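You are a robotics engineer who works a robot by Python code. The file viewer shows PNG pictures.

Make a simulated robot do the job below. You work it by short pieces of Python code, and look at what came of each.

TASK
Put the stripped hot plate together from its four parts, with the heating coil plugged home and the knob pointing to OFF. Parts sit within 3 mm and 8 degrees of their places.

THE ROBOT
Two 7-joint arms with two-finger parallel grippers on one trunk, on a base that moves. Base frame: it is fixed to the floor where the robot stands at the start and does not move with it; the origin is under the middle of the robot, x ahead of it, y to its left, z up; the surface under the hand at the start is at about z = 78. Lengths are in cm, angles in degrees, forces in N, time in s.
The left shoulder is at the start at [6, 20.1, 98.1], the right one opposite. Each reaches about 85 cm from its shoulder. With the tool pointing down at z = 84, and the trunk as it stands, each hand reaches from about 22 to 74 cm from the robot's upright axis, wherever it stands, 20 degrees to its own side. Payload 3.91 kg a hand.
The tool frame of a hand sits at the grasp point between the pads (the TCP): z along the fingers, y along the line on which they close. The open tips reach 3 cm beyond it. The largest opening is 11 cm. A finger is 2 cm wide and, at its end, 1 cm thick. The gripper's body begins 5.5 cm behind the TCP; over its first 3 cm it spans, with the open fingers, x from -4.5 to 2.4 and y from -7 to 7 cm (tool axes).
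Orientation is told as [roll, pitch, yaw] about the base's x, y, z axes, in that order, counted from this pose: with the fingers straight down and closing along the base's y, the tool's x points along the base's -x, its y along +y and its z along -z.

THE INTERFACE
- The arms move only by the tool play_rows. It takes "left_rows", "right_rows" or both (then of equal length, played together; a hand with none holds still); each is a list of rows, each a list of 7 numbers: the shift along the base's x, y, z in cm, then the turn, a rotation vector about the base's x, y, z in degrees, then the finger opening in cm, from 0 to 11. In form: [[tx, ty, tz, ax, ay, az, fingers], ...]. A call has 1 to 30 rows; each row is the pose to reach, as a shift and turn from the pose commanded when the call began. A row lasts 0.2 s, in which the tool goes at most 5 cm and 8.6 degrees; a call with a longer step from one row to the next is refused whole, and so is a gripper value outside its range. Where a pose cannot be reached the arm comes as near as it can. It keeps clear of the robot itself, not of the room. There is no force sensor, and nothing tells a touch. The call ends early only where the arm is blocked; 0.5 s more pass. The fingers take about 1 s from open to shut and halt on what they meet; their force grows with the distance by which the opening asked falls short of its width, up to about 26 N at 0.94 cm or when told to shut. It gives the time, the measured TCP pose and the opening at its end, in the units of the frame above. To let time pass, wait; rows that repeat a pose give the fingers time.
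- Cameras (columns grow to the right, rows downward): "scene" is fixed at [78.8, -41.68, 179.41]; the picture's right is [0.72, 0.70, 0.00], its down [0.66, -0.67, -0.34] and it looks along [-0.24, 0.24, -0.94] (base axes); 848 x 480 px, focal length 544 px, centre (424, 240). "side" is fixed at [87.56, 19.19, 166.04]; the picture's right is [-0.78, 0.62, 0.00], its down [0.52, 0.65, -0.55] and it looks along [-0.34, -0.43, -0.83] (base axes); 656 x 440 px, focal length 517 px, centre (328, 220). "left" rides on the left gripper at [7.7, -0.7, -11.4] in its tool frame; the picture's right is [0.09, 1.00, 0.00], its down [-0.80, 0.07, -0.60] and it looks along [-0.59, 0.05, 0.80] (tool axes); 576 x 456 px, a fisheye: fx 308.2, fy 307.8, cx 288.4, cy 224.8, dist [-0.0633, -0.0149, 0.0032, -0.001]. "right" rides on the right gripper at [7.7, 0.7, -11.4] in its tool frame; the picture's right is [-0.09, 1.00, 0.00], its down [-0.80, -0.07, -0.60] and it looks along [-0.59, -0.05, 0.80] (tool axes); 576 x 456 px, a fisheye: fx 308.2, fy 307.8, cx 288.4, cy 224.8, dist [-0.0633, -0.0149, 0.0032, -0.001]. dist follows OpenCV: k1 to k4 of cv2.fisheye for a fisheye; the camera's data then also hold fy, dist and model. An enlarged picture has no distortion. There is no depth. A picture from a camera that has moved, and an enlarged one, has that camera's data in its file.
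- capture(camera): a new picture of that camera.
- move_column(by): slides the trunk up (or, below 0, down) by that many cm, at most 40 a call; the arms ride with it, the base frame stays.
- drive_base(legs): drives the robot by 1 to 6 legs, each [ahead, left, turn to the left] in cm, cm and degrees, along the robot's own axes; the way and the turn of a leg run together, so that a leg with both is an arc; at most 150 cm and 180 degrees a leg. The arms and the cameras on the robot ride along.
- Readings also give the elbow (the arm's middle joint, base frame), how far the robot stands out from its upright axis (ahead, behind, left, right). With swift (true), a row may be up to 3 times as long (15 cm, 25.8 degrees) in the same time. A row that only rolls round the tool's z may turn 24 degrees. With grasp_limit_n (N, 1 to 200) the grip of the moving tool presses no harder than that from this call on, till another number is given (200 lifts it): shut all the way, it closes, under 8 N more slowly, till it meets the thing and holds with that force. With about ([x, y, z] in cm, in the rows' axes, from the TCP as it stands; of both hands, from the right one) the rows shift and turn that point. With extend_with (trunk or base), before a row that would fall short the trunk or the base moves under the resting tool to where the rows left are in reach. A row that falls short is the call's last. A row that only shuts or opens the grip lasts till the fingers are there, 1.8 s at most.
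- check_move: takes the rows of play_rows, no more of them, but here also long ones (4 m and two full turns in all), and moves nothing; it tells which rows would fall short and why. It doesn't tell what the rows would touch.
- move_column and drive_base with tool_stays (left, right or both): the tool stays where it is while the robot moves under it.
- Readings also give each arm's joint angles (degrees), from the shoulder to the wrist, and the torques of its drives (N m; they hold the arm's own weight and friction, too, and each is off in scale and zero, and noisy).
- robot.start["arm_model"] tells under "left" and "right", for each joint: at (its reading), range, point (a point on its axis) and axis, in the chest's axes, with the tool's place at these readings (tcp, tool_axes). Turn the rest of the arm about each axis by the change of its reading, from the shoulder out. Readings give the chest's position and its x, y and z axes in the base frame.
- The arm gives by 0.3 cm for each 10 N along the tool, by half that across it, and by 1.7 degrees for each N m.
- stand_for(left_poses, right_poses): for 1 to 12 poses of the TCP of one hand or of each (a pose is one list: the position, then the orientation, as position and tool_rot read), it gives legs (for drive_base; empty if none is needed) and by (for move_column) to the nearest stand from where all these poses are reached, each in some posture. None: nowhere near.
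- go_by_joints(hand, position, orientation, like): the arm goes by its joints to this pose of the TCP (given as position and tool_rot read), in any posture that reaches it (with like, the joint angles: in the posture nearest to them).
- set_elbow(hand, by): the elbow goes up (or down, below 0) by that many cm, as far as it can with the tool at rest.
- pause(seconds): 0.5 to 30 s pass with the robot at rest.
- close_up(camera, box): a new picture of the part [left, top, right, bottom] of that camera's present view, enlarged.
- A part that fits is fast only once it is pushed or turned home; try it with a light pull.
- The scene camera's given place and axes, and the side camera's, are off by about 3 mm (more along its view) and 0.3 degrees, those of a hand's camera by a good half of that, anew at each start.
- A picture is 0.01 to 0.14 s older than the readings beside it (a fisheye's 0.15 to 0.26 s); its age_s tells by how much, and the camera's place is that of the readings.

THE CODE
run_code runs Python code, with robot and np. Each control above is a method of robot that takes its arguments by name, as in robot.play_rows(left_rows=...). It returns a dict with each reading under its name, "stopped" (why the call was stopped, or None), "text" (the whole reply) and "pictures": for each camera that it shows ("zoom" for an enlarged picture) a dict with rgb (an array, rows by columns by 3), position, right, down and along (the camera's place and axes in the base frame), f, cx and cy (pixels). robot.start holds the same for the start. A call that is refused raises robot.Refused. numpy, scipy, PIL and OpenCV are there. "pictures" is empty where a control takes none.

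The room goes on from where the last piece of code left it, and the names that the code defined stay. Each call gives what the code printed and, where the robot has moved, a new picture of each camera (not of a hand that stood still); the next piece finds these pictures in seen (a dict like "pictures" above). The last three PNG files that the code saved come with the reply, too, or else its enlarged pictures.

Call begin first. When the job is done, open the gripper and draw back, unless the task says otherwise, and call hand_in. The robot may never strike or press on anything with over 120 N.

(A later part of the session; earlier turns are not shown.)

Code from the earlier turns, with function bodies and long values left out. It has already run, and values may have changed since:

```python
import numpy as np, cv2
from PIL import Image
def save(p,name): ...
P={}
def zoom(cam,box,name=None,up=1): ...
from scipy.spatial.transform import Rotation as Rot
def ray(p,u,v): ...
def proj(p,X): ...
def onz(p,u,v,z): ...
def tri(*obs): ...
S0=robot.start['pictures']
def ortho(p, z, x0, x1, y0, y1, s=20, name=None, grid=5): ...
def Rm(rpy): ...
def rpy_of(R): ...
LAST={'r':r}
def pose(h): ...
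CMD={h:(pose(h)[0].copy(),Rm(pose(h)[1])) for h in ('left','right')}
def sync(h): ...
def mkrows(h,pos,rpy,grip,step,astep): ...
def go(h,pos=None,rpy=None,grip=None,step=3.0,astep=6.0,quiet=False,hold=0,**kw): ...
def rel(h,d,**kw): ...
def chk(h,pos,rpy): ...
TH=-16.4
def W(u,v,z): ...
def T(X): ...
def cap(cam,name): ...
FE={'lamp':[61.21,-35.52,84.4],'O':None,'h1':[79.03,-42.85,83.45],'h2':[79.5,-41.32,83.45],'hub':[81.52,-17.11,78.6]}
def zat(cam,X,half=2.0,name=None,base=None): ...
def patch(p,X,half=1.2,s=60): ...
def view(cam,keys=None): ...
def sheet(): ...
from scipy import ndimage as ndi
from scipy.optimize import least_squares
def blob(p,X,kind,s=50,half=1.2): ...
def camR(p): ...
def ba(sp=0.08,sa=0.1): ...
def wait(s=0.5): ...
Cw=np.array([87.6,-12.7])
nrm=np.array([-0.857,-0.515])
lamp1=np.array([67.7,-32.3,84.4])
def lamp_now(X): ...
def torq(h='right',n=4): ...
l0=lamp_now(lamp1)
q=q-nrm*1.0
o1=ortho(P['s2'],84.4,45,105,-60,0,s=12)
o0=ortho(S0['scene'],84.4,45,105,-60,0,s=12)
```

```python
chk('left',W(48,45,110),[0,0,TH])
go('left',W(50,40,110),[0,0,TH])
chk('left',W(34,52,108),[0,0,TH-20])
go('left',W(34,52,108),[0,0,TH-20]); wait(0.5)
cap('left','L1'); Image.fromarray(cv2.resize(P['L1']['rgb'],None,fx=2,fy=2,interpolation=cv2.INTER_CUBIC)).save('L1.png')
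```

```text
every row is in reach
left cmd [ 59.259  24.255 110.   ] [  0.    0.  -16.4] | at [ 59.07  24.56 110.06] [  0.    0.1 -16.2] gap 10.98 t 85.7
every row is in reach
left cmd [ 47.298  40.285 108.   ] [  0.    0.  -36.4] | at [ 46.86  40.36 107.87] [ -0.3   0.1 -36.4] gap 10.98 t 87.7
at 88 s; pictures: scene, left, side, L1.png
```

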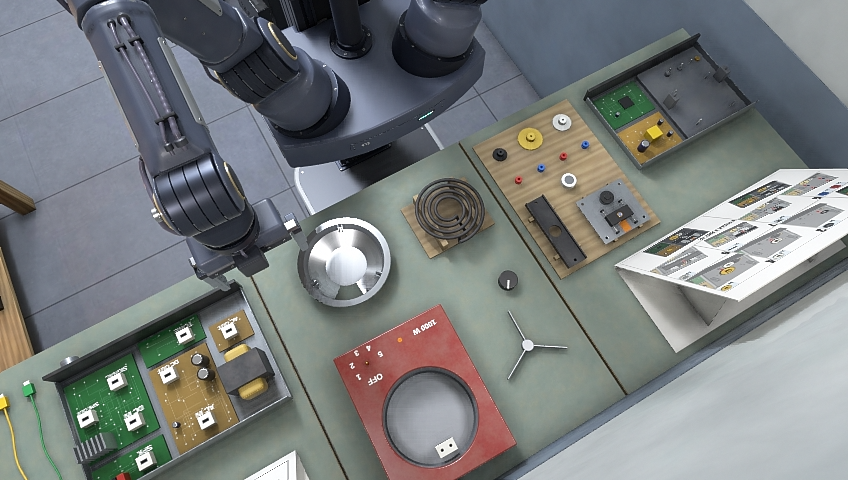

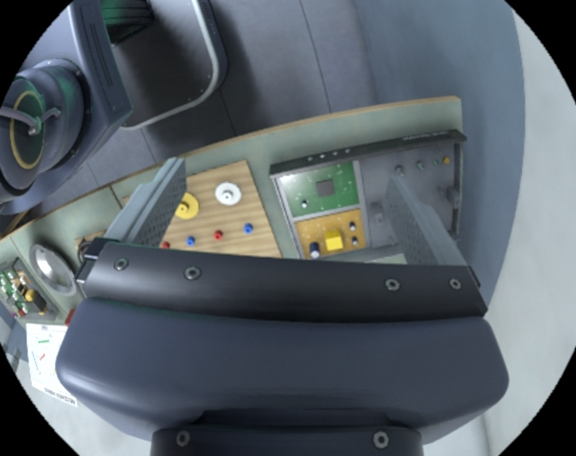

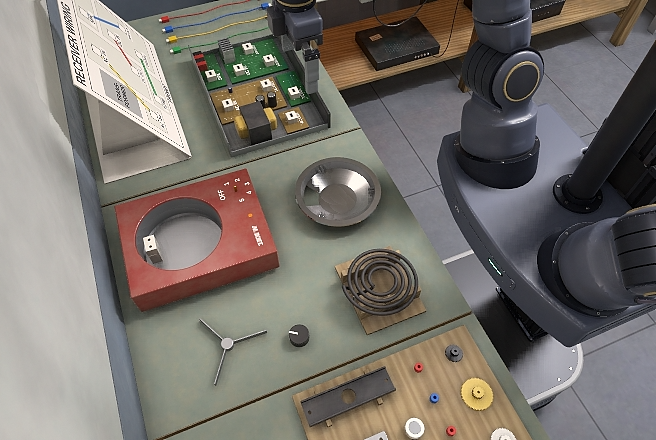

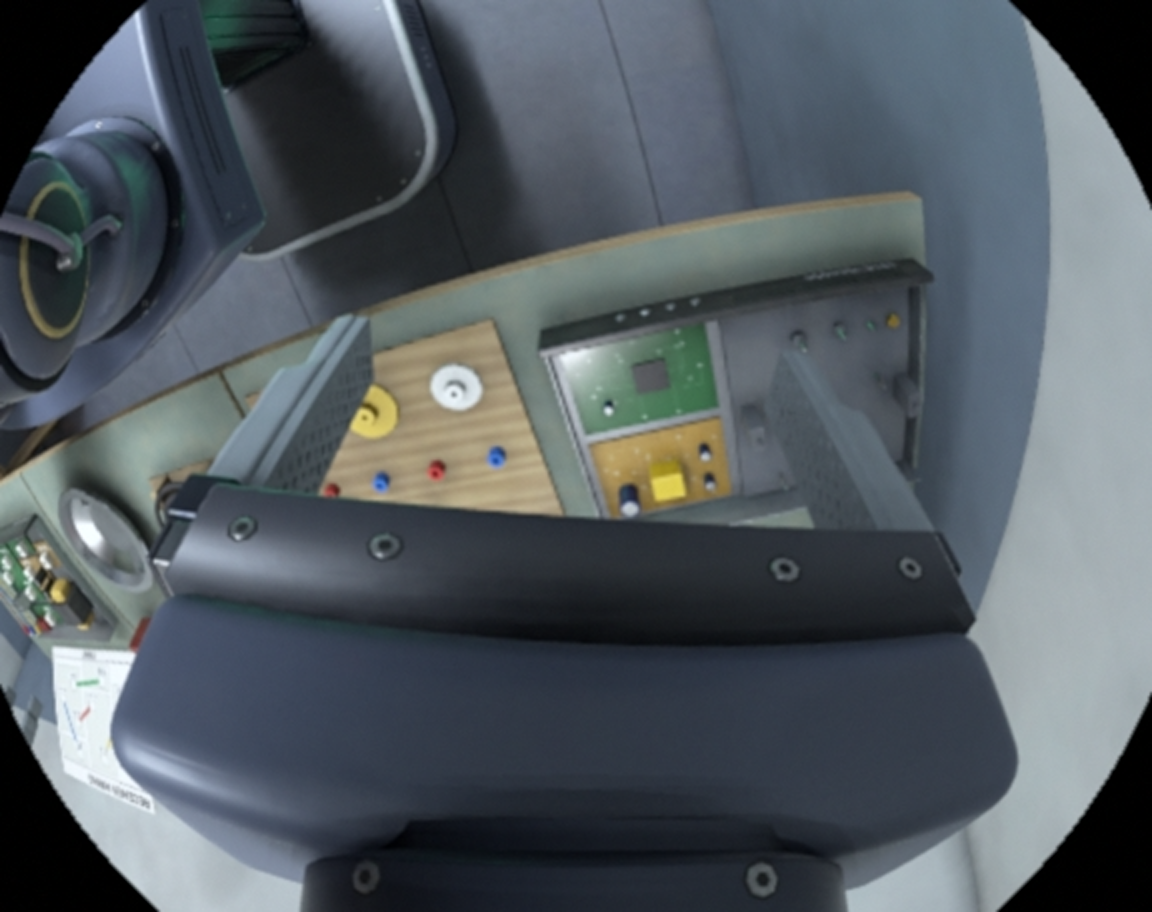

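```python
go('left',W(50,40,110),[0,0,TH])
LAST['r']=robot.drive_base(legs=[[3,0,0]]); print(LAST['r']['stopped'],LAST['r']['robot x, y, heading'],T(LAST['r']['chest position'])); wait(1); sync('left'); sync('right')
# plate features by the fixed cameras
def plate_feats(guess):
    out={}
    for k,X in guess.items():
        obs=[]
        for cam in('scene','side'):
            z=zat(cam,X,half=2.5); b_=blob(z,X,k,half=1.2 if k in('lamp','O') else 0.8)
            if b_ is not None: u_,v_=proj(z,b_)[0]; obs.append((z,u_,v_))
        out[k]=tri(*obs)[0] if len(obs)==2 else None
    return out
g={'lamp':[64.75,-33.4,84.4],'O':[66.7,-40.3,84.3],'h1':[82.35,-41.25,83.45],'h2':[82.85,-39.75,83.45]}
F=plate_feats(g); print(F)
for k in F: FE[k]=list(F[k]+np.array([0.03,0.27,0.6]))
VIEWS=[]
view('scene'); view('side')
def rpy2(yaw,pitch=0,roll=0): return rpy_of(Rot.from_euler('z',TH+yaw,degrees=True).as_matrix()@Rm([roll,pitch,0]))
for u,v,z,yaw,pitch in [(72,-16,99,0,0),(81,-15,93,0,0),(81,-13,95,40,0),(81,-17,95,-40,0),(80,-12,97,-80,0),(80,-18,97,70,0),(79,-16,98,0,-20),(76,-16,96,0,15)]:
    go('right',W(u,v,z),rpy2(yaw,pitch),quiet=True); wait(1.0); view('right')
sheet()
OBS=[]
for i,v in enumerate(VIEWS):
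    for k in ['lamp','O','h1','h2']:
        if v['z'].get(k) is None: continue
        b_=blob(v['z'][k],FE[k],k)
        if b_ is not None: OBS.append((i,k,b_))
print(len(OBS))
X_,C_,N_=ba()
for k in X_: print(k,X_[k],T(X_[k]))
print(C_);print(N_)
```

```text
left cmd [ 59.259  24.255 110.   ] [  0.    0.  -16.4] | at [ 59.08  24.16 110.19] [  0.1   0.1 -16.1] gap 10.98 t 90.1
None [20.09, 1.69, -16.4] [ 19.08    7.033 103.94 ]
{'lamp': array([ 64.825, -33.406,  84.435]), 'O': array([ 66.734, -40.232,  84.337]), 'h1': array([ 82.452, -41.229,  83.459]), 'h2': array([ 82.946, -39.697,  83.472])}
32
cost 10.005734119684357 rms 0.0028124319239114883
sd [0.055 0.053 0.187 0.07  0.058 0.196 0.071 0.057 0.196 0.059 0.054 0.186]
O [ 66.725 -39.991  85.234] [ 75.302 -19.524  85.234]
h1 [ 82.312 -40.973  84.414] [ 90.531 -16.066  84.414]
h2 [ 82.8   -39.462  84.408] [ 90.573 -14.479  84.408]
lamp [ 64.828 -33.226  85.283] [ 71.572 -13.57   85.283]
{'right': array([-0.153,  0.089,  0.088, -0.036, -0.08 , -0.089]), 'scene': array([ 0.012, -0.081,  0.063,  0.145,  0.016, -0.009]), 'side': array([ 0.001, -0.076, -0.129,  0.118, -0.04 ,  0.156])}
[[-0.     0.     0.     0.     0.     0.   ]
 [-0.    -0.     0.    -0.    -0.    -0.   ]
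 [ 0.02   0.038 -0.014  0.03  -0.009  0.01 ]
 [-0.055  0.053 -0.08   0.039  0.053  0.041]
 [ 0.065 -0.034  0.054 -0.021 -0.052 -0.053]
 [-0.004  0.005 -0.017  0.007  0.008 -0.001]
 [-0.041 -0.032  0.03  -0.029  0.033 -0.004]
 [-0.002 -0.016  0.012 -0.01  -0.015  0.008]
 [-0.006  0.004 -0.012  0.005  0.014  0.013]
 [ 0.027 -0.022  0.021 -0.017 -0.019 -0.003]]
at 121 s; pictures: scene, right, left, side, sheet.png
```

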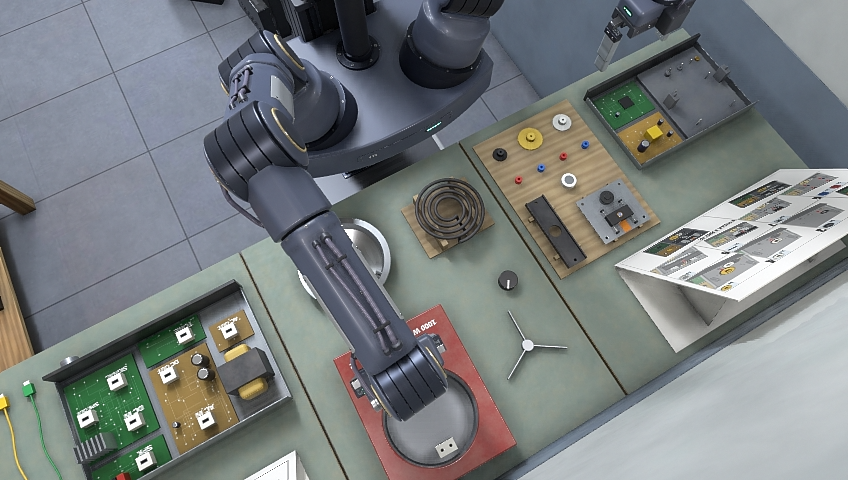

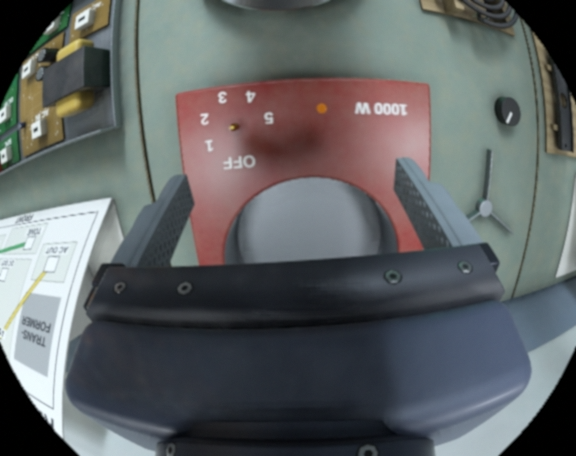

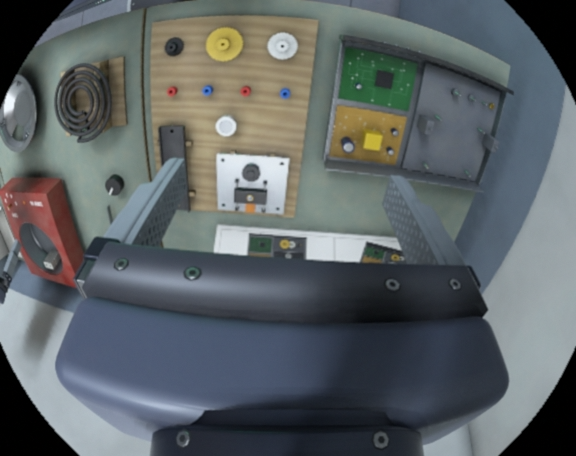

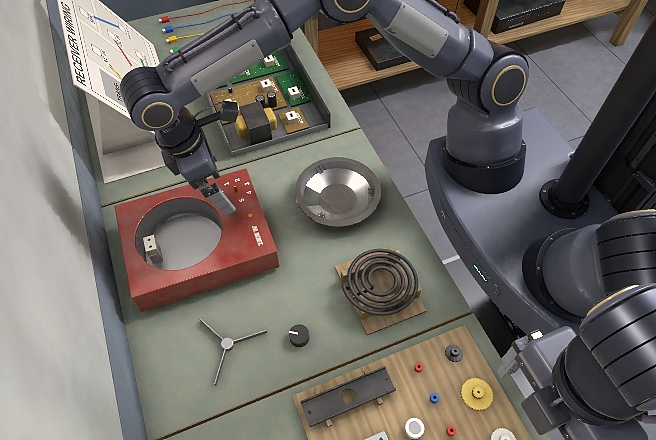

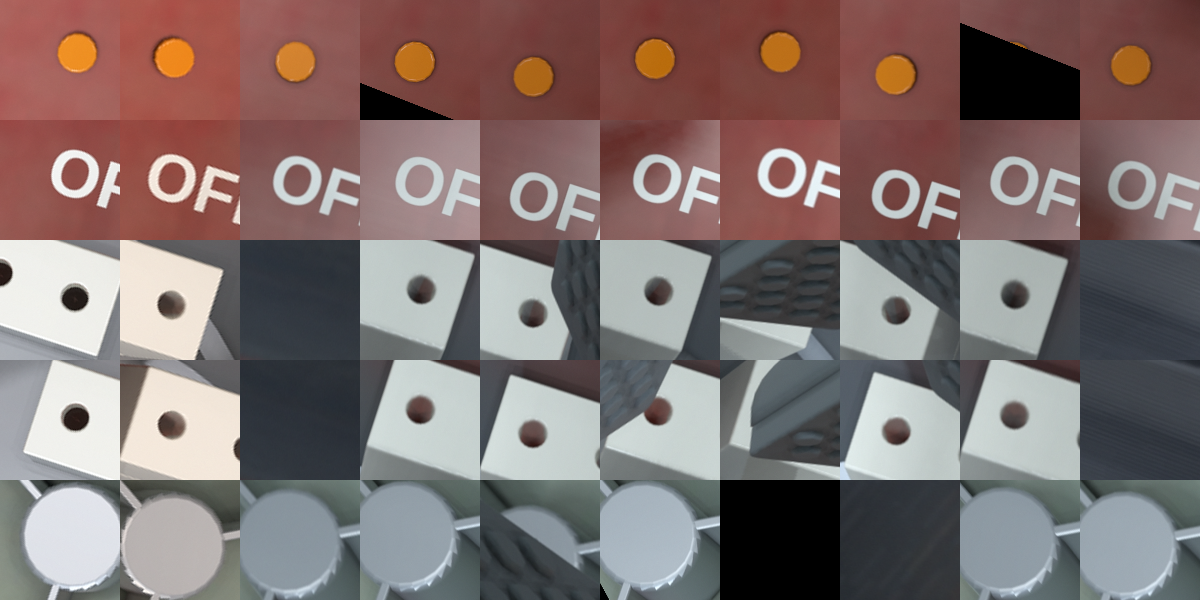

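```python
for k in X_: FE[k]=list(X_[k])
AM=robot.start['arm_model']
def jac(h,r=None,tip=0.0):
    r=r or LAST['r']; m=AM[h]; dq=np.radians(np.array(r[h+'_joint angles'])-np.array(m['at']))
    R=np.eye(3); t=np.zeros(3); pts=[];axs=[]
    for i in range(7):
        p=R@np.array(m['point'][i])+t; a=R@np.array(m['axis'][i]); a/=np.linalg.norm(a); pts.append(p);axs.append(a)
        Ri=Rot.from_rotvec(a*dq[i]).as_matrix(); R=Ri@R; t=Ri@(t-p)+p
    tcp=R@np.array(m['tcp'])+t; tz=R@np.array(m['tool_axes'][2]); x=tcp+tip*tz
    Cx=np.array(r['chest axes']).T
    Jv=np.stack([Cx@np.cross(axs[i],(x-pts[i])/100) for i in range(7)]); Jw=np.stack([Cx@a for a in axs])
    return Jv,Jw,Cx@tcp+np.array(r['chest position'])
def force(h,dt,tip=3.0):
    Jv,Jw,_=jac(h,tip=tip); w=1/np.array([.5,.5,.3,.3,.06,.06,.1])
    return -np.linalg.lstsq(Jv*w[:,None],dt*w,rcond=None)[0]   # force on the tool
print(jac('right')[2],pose('right')[0])
go('right',W(75,-8,92),[0,0,TH],grip=0); wait(1)
go('right',W(75,-8,89.0),step=1); 
go('right',W(75,-8,88.8),step=1); t0=torq(n=2)
for z in np.arange(88.6,86.9,-0.15):
    go('right',W(75,-8,z),quiet=True); tq=torq(n=2); f=force('right',tq-t0)
    print(round(z,2),pose('right')[0][2],T(f),tq-t0)
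    if f[2]>5: break
go('right',W(75,-8,92),step=1)
```

```text
[ 68.192 -36.65   96.186] [ 68.28 -36.78  96.04]
right cmd [ 69.69 -28.85  92.  ] [  0.    0.  -16.4] | at [ 69.77 -28.55  92.13] [  0.3  -0.1 -16.4] gap 0.0 t 122.2
right cmd [ 69.69 -28.85  89.  ] [  0.    0.  -16.4] | at [ 69.71 -28.73  88.98] [  0.3   0.  -16.4] gap 0.0 t 124.8
right cmd [ 69.69 -28.85  88.8 ] [  0.    0.  -16.4] | at [ 69.73 -28.76  88.84] [  0.3   0.  -16.4] gap 0.0 t 125.4
88.6 88.59 [-0.208  0.019  0.271] [-0.01   0.08  -0.035  0.    -0.02  -0.045 -0.005]
88.45 88.47 [-0.078 -0.008  0.21 ] [-0.01   0.03  -0.025  0.065 -0.005 -0.02  -0.01 ]
88.3 88.35 [-0.131  0.109  0.125] [-0.06   0.045  0.045  0.03  -0.045 -0.02  -0.005]
88.15 88.2 [-0.056  0.004 -0.094] [-0.085  0.01  -0.01  -0.08  -0.005 -0.01  -0.005]
88.0 88.12 [-0.14   0.103  0.233] [-0.01   0.025 -0.045  0.06  -0.035 -0.025 -0.01 ]
87.85 88.05 [-0.028 -0.874  2.141] [-0.23   1.12   0.22   0.58   0.15  -0.075  0.   ]
87.7 88.05 [-2.603 -1.541  7.03 ] [ 0.335  2.975  0.075  0.725  0.105 -0.7   -0.005]
right cmd [ 69.69 -28.85  92.  ] [  0.    0.  -16.4] | at [ 69.72 -28.77  92.05] [  0.3  -0.1 -16.4] gap 0.0 t 138.5
at 138 s; pictures: scene, right, side
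```

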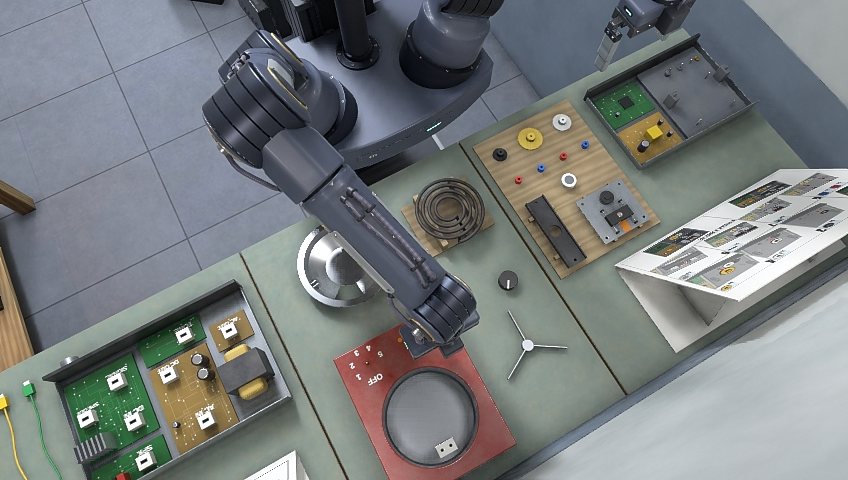

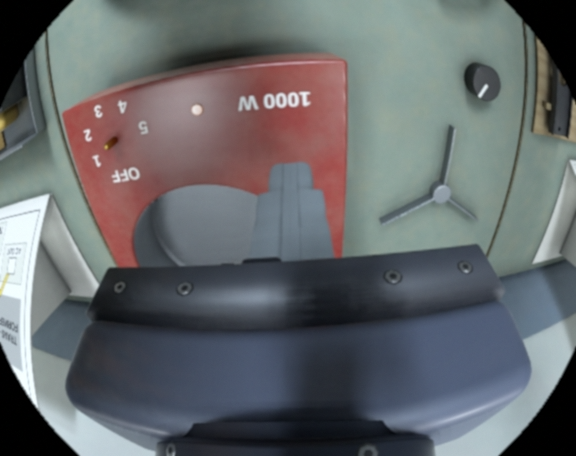

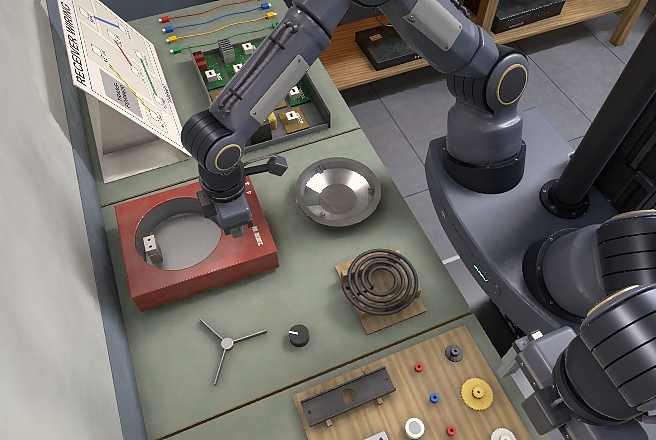

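```python
ZT=85.05
def ba(sp=0.06,sa=0.06,zfix={'O':85.05,'lamp':85.12}):
    keys=sorted(set(k for _,k,_ in OBS)); cams=sorted(set(v['cam'] for v in VIEWS)); nv=len(VIEWS)
    def unpack(x):
        X={k:np.array(FE[k])+x[3*j:3*j+3] for j,k in enumerate(keys)}; o=3*len(keys)
        C={c:x[o+6*j:o+6*j+6] for j,c in enumerate(cams)}; o+=6*len(cams)
        return X,C,x[o:].reshape(nv,6)
    def res(x):
        X,C,N=unpack(x); out=[]
        for i,k,b_ in OBS:
            p=VIEWS[i]['full']; Rc=camR(p); c=C[VIEWS[i]['cam']]
            d=Rc.T@(b_-p['position']); d/=np.linalg.norm(d)
            R2=Rot.from_rotvec(N[i,3:],degrees=True).as_matrix()@Rc@Rot.from_rotvec(c[3:],degrees=True).as_matrix(); o=p['position']+Rc@c[:3]+N[i,:3]
            e=np.cross(R2@d,X[k]-o); out+=list(e/0.012)
        for c in cams:
            out+=list(C[c]/(np.array([.17,.17,.25,.17,.17,.17]) if c in('left','right') else np.array([.3,.3,.5,.3,.3,.3])))
        for i in range(nv):
            out+=list(N[i]/(np.array([sp]*3+[sa]*3) if VIEWS[i]['cam'] in('left','right') else 1e-4))
        for k in zfix: out.append((X[k][2]-zfix[k])/0.04)
        out.append((X['h1'][2]-X['h2'][2])/0.005)
        return np.array(out)
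    s=least_squares(res,np.zeros(3*len(keys)+6*len(cams)+6*nv))
    X,C,N=unpack(s.x); print('cost',2*s.cost,'rms',np.sqrt(np.mean(s.fun[:3*len(OBS)]**2))*0.012)
    return X,C,N
X_,C_,N_=ba()
for k in X_: print(k,X_[k],T(X_[k])); FE[k]=list(X_[k])
print(C_)
CAL=dict(C_); CAL['left']=np.zeros(6)
def cal(p,cam):
    if p.get('cal'): return p
    q=dict(p); Rc=camR(p); c=CAL[cam]; R2=Rc@Rot.from_rotvec(c[3:],degrees=True).as_matrix()
    q['position']=p['position']+Rc@c[:3]; q['right'],q['down'],q['along']=R2.T; q['cal']=cam; return q
def Zm(cam,X,half,name=None):
    z=cal(zat(cam,X,half),cam)
    if name: P[name]=z; save(z,name+'.png')
    return z
def orthoT(p,z,u0,u1,v0,v1,s=40,name=None,grid=1):
    q=dict(p)
    for k in('position','right','down','along'): q[k]=T(p[k])
    return ortho(q,z,u0,u1,v0,v1,s=s,name=name,grid=grid)
go('right',W(58,-15.5,97),[0,0,TH],grip=11); wait(1)
Zm('right',W(52.8,-15.6,81),11,'bR')
go('right',W(58,-36,104),[0,0,TH]); wait(1)
Zm('scene',W(52.8,-15.6,81),10,'bS');Zm('side',W(52.8,-15.6,81),10,'bD')
Zm('scene',W(85,-15,85),10,'wS');Zm('side',W(85,-15,85),10,'wD')
ims=[orthoT(P[k],81.5,42.5,63,-26,-5.5,s=30) for k in('bR','bS','bD')]
Image.fromarray(np.hstack(ims)).save('bo.png')
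ims=[orthoT(P[k],85.05,75,95,-25,-5,s=30) for k in('wS','wD')]
Image.fromarray(np.hstack(ims)).save('wo.png')
```

```text
cost 21.17199646473494 rms 0.0022054678614304496
O [ 66.711 -40.005  85.065] [ 75.292 -19.542  85.065]
h1 [ 82.344 -40.99   84.238] [ 90.567 -16.073  84.238]
h2 [ 82.831 -39.474  84.237] [ 90.606 -14.481  84.237]
lamp [ 64.809 -33.221  85.119] [ 71.551 -13.571  85.119]
{'right': array([-0.159,  0.017,  0.16 , -0.023, -0.085, -0.098]), 'scene': array([ 0.015, -0.083, -0.045,  0.149,  0.014, -0.012]), 'side': array([ 0.054, -0.043, -0.272,  0.087, -0.035,  0.145])}
right cmd [ 51.264 -31.245  97.   ] [  0.    0.  -16.4] | at [ 51.32 -31.03  97.02] [  0.2  -0.3 -16.3] gap 10.93 t 140.4
right cmd [ 45.476 -50.911 104.   ] [  0.    0.  -16.4] | at [ 45.56 -50.97 104.  ] [  0.2  -0.1 -16.3] gap 10.93 t 143.7
at 145 s; pictures: scene, right, side, wD.png, bo.png, wo.png
```

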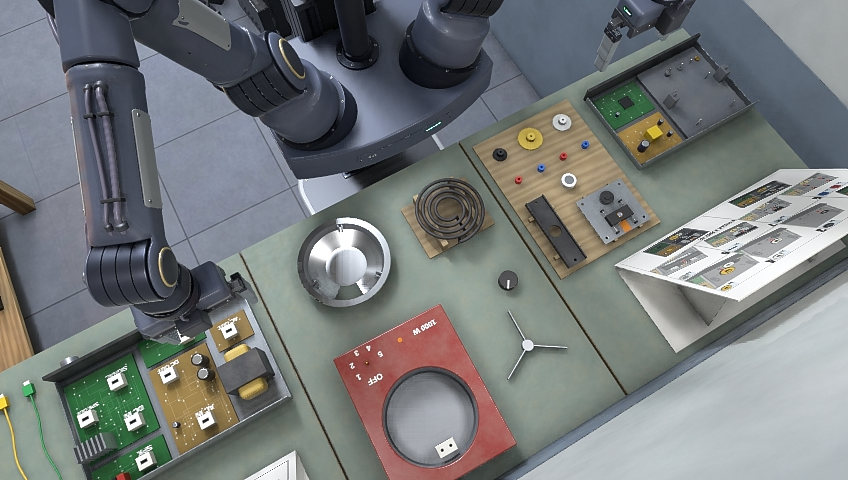

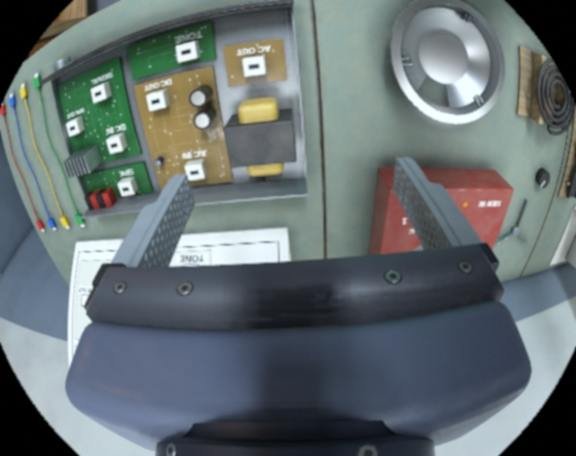

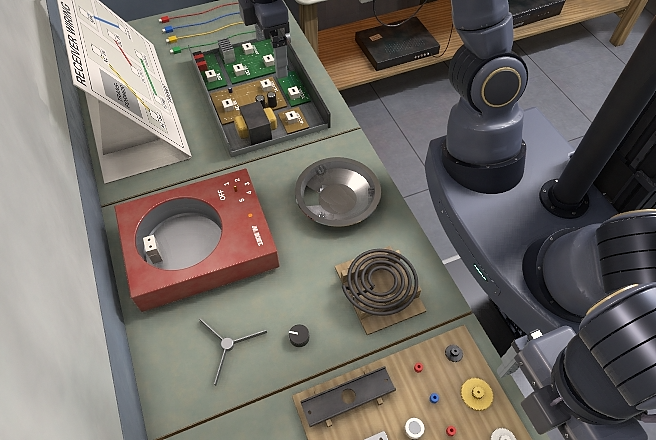

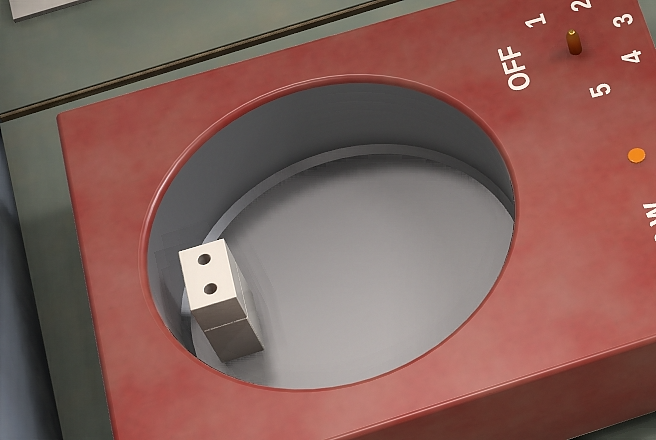

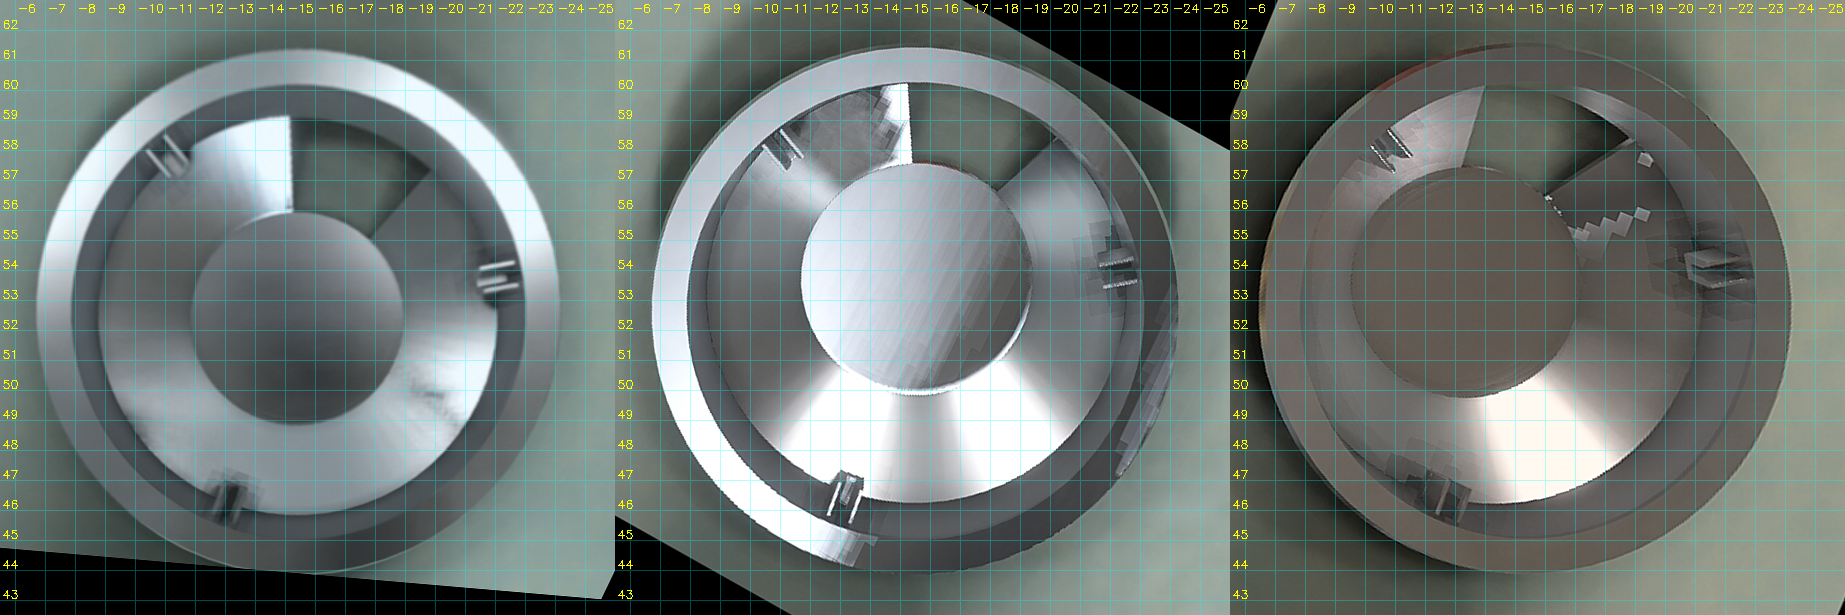

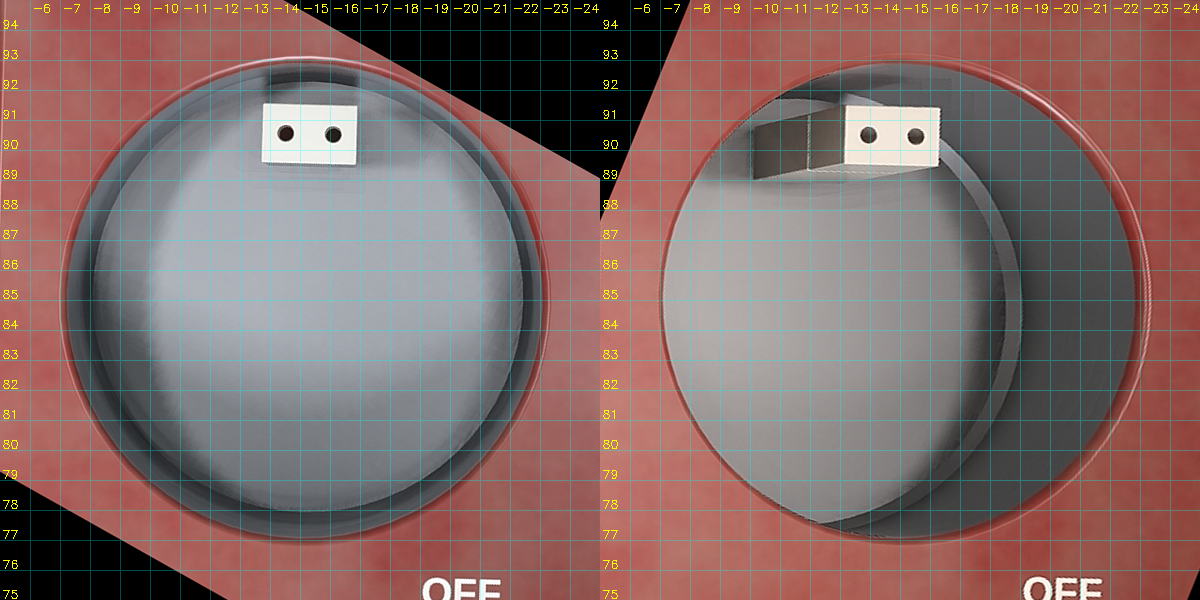

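```python
Cb=np.array([52.65,-15.46])
z=Zm('side',W(Cb[0]-1,Cb[1]+8.7,81.4),2.0,'rimD')
for dz in (0,-0.2,-0.4):
    print(dz,proj(z,W(Cb[0],Cb[1]+8.72,81.5+dz)))
go('right',W(52,-33,96),[0,0,TH],grip=3); wait(1)
Zm('right',W(Cb[0],Cb[1]-8.7,81.4),4,'rimR')
Zm('side',W(52,-33,94),3,'tipD')
```

```text
0 [[264.48  272.256]]
-0.2 [[263.805 281.222]]
-0.4 [[263.132 290.158]]
right cmd [ 40.567 -46.339  96.   ] [  0.    0.  -16.4] | at [ 40.62 -46.41  96.08] [  0.1   0.  -16.2] gap 3.04 t 146.1
at 147 s; pictures: scene, right, side, rimD.png, rimR.png, tipD.png
```

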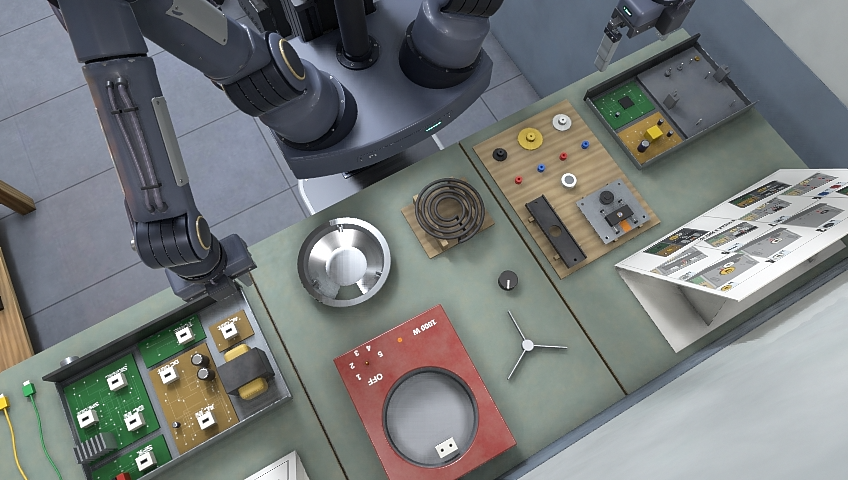

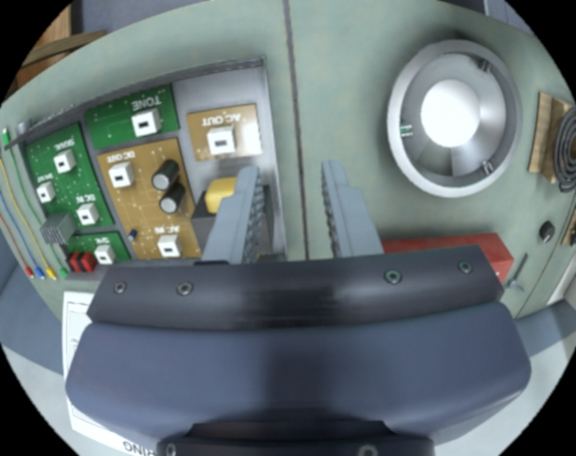

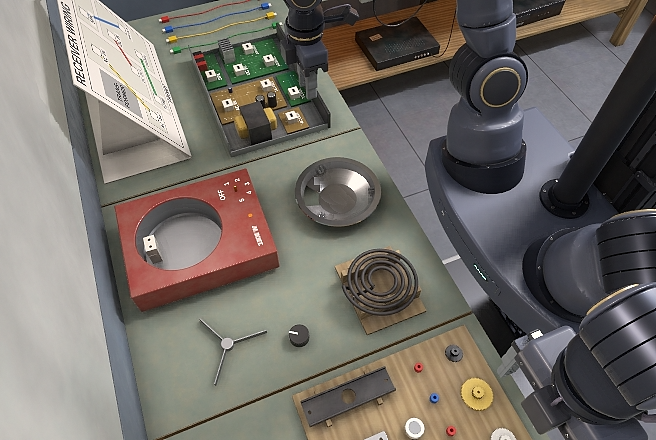

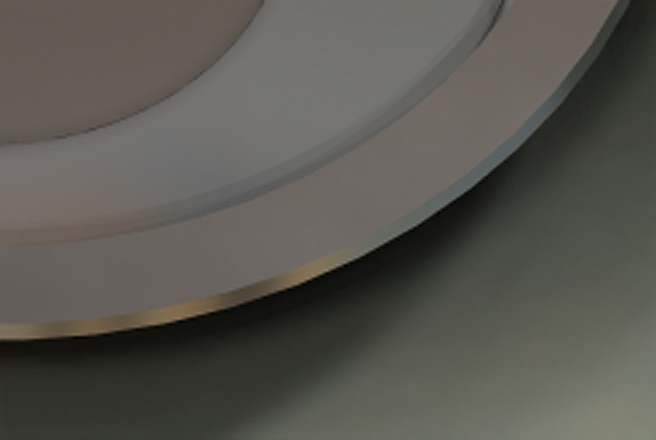

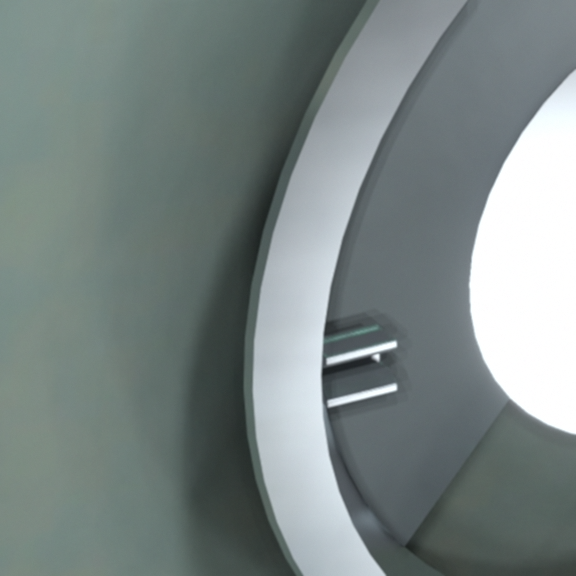

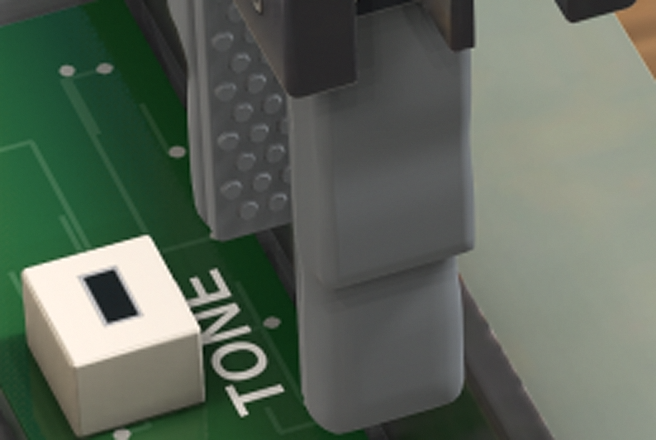

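```python
def goc(h,pos,rpy=None,gain=0.7,tol=0.1,**kw):
    go(h,pos,rpy,quiet=True,**kw); wait(0.5)
    e=np.array(pos)-pose(h)[0]
    if np.linalg.norm(e)>tol:
        go(h,CMD[h][0]+gain*e,quiet=True); wait(0.5)
    print(h,'want',T(pos),'at',T(pose(h)[0]),pose(h)[1],'gap',LAST['r'][h+'_finger_gap'])
def pol(C,r,a,z): return W(C[0]+r*np.cos(np.radians(a)),C[1]+r*np.sin(np.radians(a)),z)
go('right',pol(Cb,8.04,-110,90),[0,0,TH-20],grip=3.2)
go('right',pol(Cb,8.04,-110,86),step=1.5)
goc('right',pol(Cb,8.04,-110,83.85),step=0.7)
Zm('right',pol(Cb,8.04,-110,81.4),4,'g1')
Zm('side',pol(Cb,8.04,-110,81.4),4,'g2');
```

```text
right cmd [ 41.372 -36.168  90.   ] [  0.    0.  -36.4] | at [ 41.36 -36.27  90.19] [ -0.1   0.1 -36.4] gap 3.22 t 149.1
right cmd [ 41.372 -36.168  86.   ] [  0.    0.  -36.4] | at [ 41.34 -36.15  85.92] [ -0.1   0.1 -36.4] gap 3.22 t 150.2
right want [ 49.9   -23.015  83.85 ] at [ 50.081 -23.069  83.8  ] [ -0.1   0.1 -36.4] gap 3.22
at 153 s; pictures: scene, right, side, g1.png, g2.png
```

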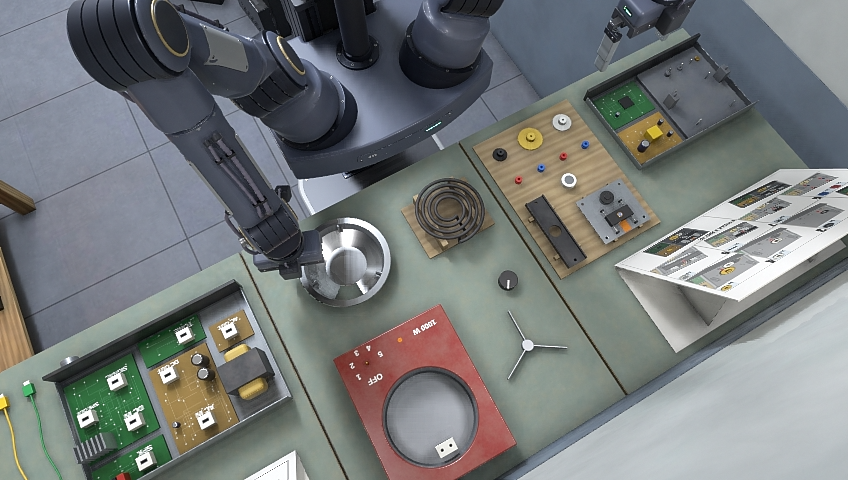

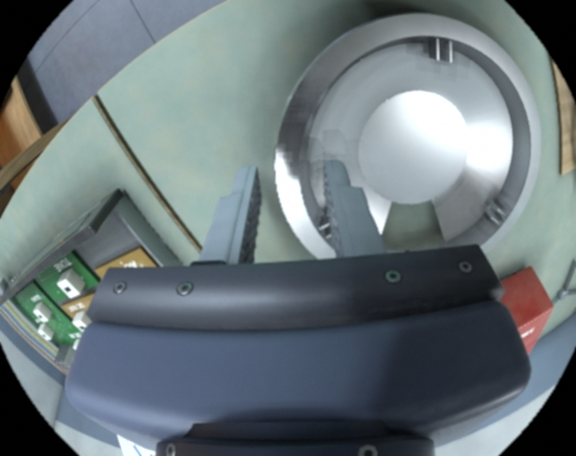

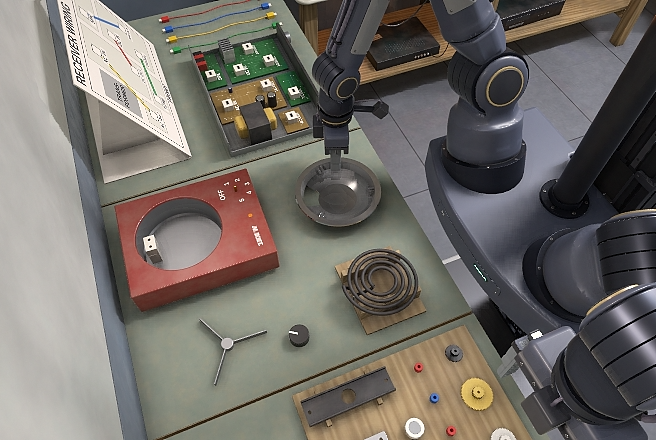

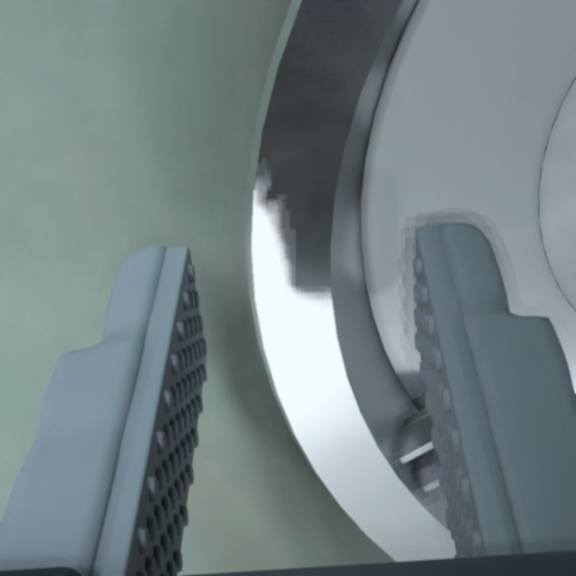

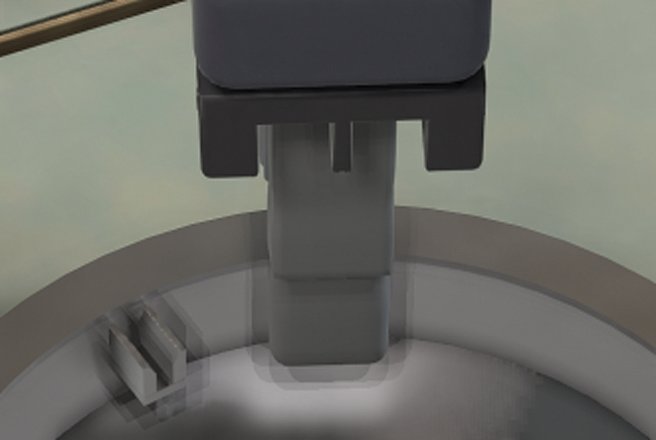

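```python
tfree=torq(n=2)
go('right',grip=1.9); go('right',grip=0,grasp_limit_n=7); wait(0.5); print(LAST['r']['right_finger_gap'])
go('right',grip=0,grasp_limit_n=200,hold=3); wait(0.5)
GP=pose('right'); cap('right','hb0')
rel('right',[0,0,2],step=0.4); wait(1); cap('right','hb1')
print(T(force('right',torq(n=2)-tfree)))
def circ(C,r,n=120,R=np.eye(3)):
    a=np.linspace(0,2*np.pi,n,endpoint=False); return np.array(C)+(np.stack([r*np.cos(a),r*np.sin(a),0*a],1))@R.T
def over(p,pts,name,scale=1,col=(255,0,0)):
    im=cv2.resize(p['rgb'],None,fx=scale,fy=scale,interpolation=cv2.INTER_CUBIC).copy()
    for u_,v_ in proj(p,pts):
        if np.isfinite(u_) and abs(u_)<5000 and abs(v_)<5000: cv2.circle(im,(int(round((u_+.5)*scale-.5)),int(round((v_+.5)*scale-.5))),1,col,-1)
    if name: Image.fromarray(im).save(name+'.png')
    return im
Cn=W(Cb[0],Cb[1],81.45+2)
pts=np.vstack([circ(Cn,8.72),circ(Cn,7.55)])
over(Zm('side',Cn,10),pts,'v1'); over(Zm('right',Cn,10),pts,'v2');
```

```text
right cmd [ 41.464 -36.187  83.794] [  0.    0.  -36.4] | at [ 41.56 -36.22  83.74] [ -0.1   0.2 -36.4] gap 1.93 t 154.6
right cmd [ 41.464 -36.187  83.794] [  0.    0.  -36.4] | at [ 41.55 -36.24  83.8 ] [ -0.2  -0.2 -36.3] gap 1.44 t 155.4
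1.43
right cmd [ 41.464 -36.187  83.794] [  0.    0.  -36.4] | at [ 41.51 -36.25  83.78] [ -0.1  -0.2 -36.3] gap 1.34 t 156.8
right cmd [ 41.464 -36.187  85.794] [  0.    0.  -36.4] | at [ 41.42 -36.18  85.83] [ -0.2  -0.2 -36.3] gap 1.28 t 158.6
[-0.247  0.008  0.686]
at 161 s; pictures: scene, right, side, hb1.png, v1.png, v2.png
```

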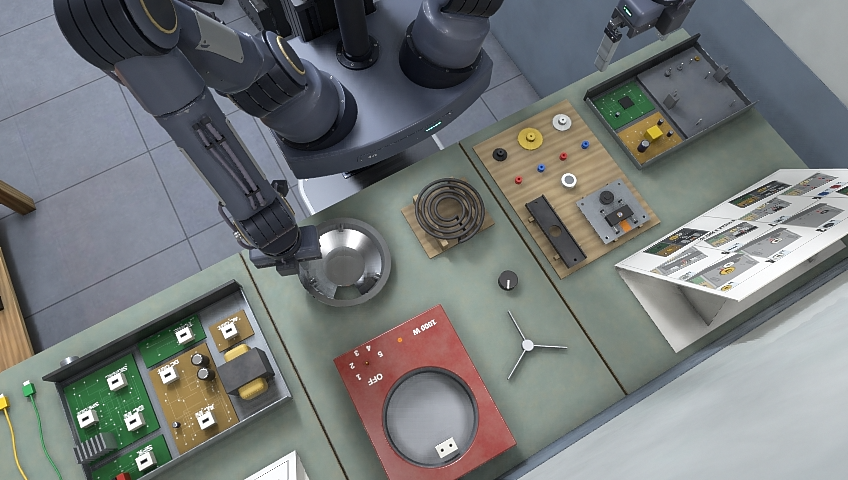

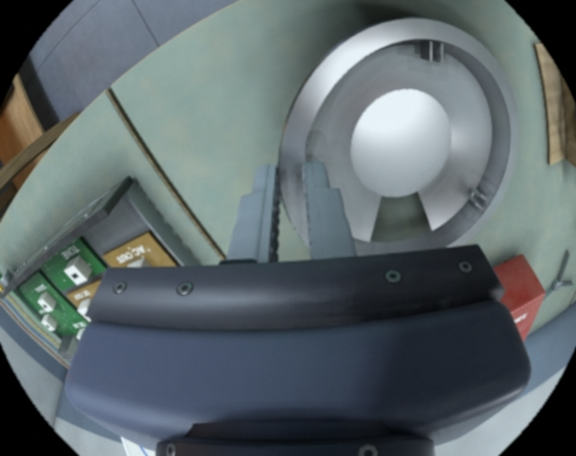

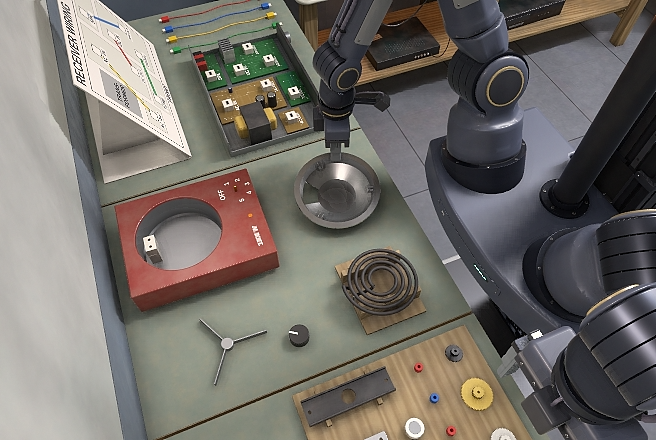

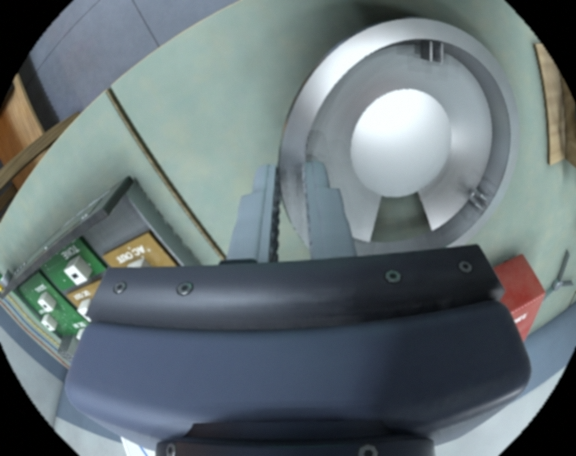

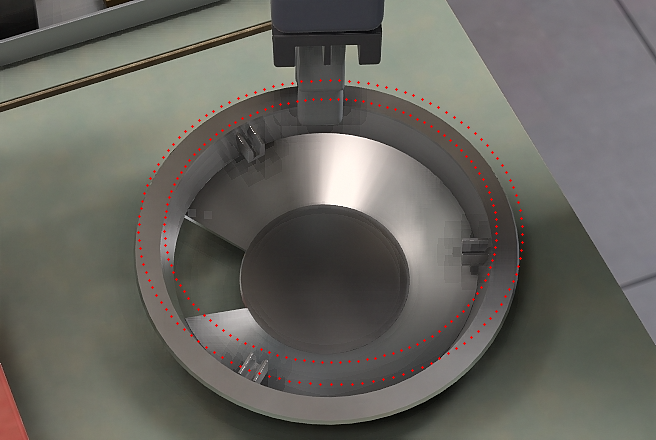

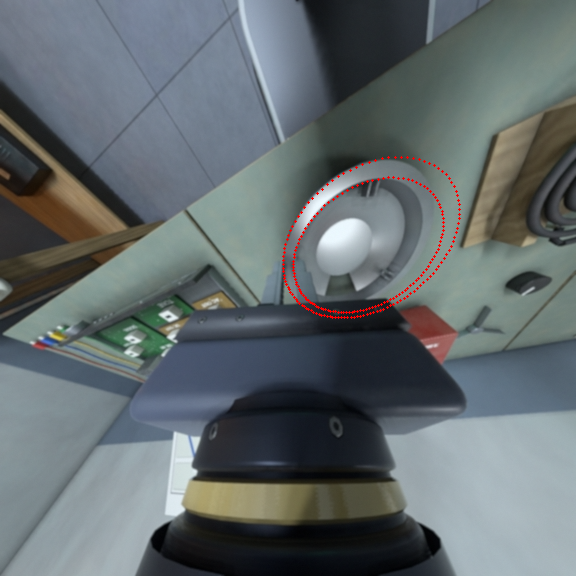

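```python
def gradimg(p,sig=1.0):
    if '_g' not in p:
        im=np.sqrt(p['rgb'].astype(float)+5)
        p['_g']=(np.stack([ndi.gaussian_filter(im[...,c],sig,order=(0,1)) for c in range(3)],-1),np.stack([ndi.gaussian_filter(im[...,c],sig,order=(1,0)) for c in range(3)],-1))
    return p['_g']
def edge_search(p,pts,tan,w):
    uv=proj(p,pts); t=proj(p,pts+0.02*tan)-uv; t/=np.linalg.norm(t,axis=1)[:,None]; n=np.stack([-t[:,1],t[:,0]],1)
    gx,gy=gradimg(p); ss=np.arange(-w,w+.01,0.25)
    q=uv[:,None,:]+ss[None,:,None]*n[:,None,:]
    mx,my=q[...,0].astype(np.float32),q[...,1].astype(np.float32)
    a=cv2.remap(gx,mx,my,cv2.INTER_LINEAR); b=cv2.remap(gy,mx,my,cv2.INTER_LINEAR)
    g=np.linalg.norm(a*n[:,None,0:1]+b*n[:,None,1:2],axis=-1)
    sc=np.sqrt(g)*np.exp(-(ss/w)**2*0.7)[None,:]
    lm=np.zeros_like(g,bool); lm[:,1:-1]=(g[:,1:-1]>=g[:,:-2])&(g[:,1:-1]>=g[:,2:])
    sc=sc*lm; j=sc.argmax(1); i=np.arange(len(j)); ok=(g[i,j]>0.08)&(sc[i,j]>0)
    return q[i,j],n,ok
def fit_edges(model,x0,pics,ws=(0.4,0.25,0.15,0.1,0.07),prior=None,verbose=True):
    x=np.array(x0,float)
    for wcm in ws:
        pts,tan=model(x); data=[]
        for p in pics:
            sc=p['f']/np.mean((pts-p['position'])@p['along']) if 'dist' not in p else p['f']/np.mean(np.linalg.norm(pts-p['position'],axis=1))
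            q,n,ok=edge_search(p,pts,tan,max(wcm*sc,1.5)); 
            if 'mask' in p:
                uv=np.round(q).astype(int); H,Wd=p['mask'].shape
                ok&=p['mask'][np.clip(uv[:,1],0,H-1),np.clip(uv[:,0],0,Wd-1)]
            data.append((p,q,n,ok,sc))
        def res(x):
            pts,_=model(x); out=[((proj(p,pts)-q)*n).sum(1)[ok]/sc for p,q,n,ok,sc in data]
            if prior is not None: out.append(prior(x))
            return np.concatenate(out)
        s=least_squares(res,x,loss='cauchy',f_scale=wcm/3); x=s.x
    if verbose: print('n',len(s.fun),'med',np.median(np.abs(s.fun)).round(4),'inl',np.mean(np.abs(s.fun)<0.03).round(2))
    return x
def circles(C,R,prof,n=150):
    a=np.linspace(0,2*np.pi,n,endpoint=False); P_=[];T_=[]
    for r_,z_ in prof:
        P_.append(np.stack([r_*np.cos(a),r_*np.sin(a),z_+0*a],1)); T_.append(np.stack([-np.sin(a),np.cos(a),0*a],1))
    return np.vstack(P_)@R.T+C,np.vstack(T_)@R.T
m=lambda x: circles(W(*x[:3]),np.eye(3),[(x[3],0),(x[4],0),(x[5],x[6]),(x[7],x[8])])
xb=fit_edges(m,[52.65,-15.46,81.45,8.72,7.55,7.1,-1.8,3.87,-3.2],[P['bR'],P['bS'],P['bD']],ws=(0.2,0.15,0.1,0.07)); print(xb)
BP=[(xb[3],0),(xb[4],0),(xb[5],xb[6]),(xb[7],xb[8])]
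RT=Rot.from_euler('z',TH,degrees=True).as_matrix()
def bowl_m(x): return circles(W(*x[:3]),RT@Rot.from_rotvec([x[3],x[4],0],degrees=True).as_matrix(),BP)
def fit_bowl(x0,cams=('side','scene','right'),ws=(0.5,0.4,0.25,0.15,0.1,0.07)):
    pics=[Zm(c,W(*x0[:3]),10) if c in('side','scene') else cal(robot.capture(camera=c)['pictures'][c],c) for c in cams]
    x=fit_edges(bowl_m,x0,pics,ws=ws)
    ims=[over(p,bowl_m(x)[0][::2],None,scale=1) for p in pics]
    Image.fromarray(np.hstack([cv2.resize(i,(int(i.shape[1]*480/i.shape[0]),480)) for i in ims])).save('fit.png')
    return x
xt=fit_bowl([52.65,-15.6,82.1,-9,3.3]); print(xt)
```

```text
n 1624 med 0.0194 inl 0.72
[ 52.633 -15.474  81.423   8.784   7.621   7.095  -1.696   3.984  -3.135]
n 1340 med 0.0229 inl 0.61
[ 52.814 -15.461  81.932  -7.745   3.661]
at 161 s; pictures: none, as the robot has not moved
```

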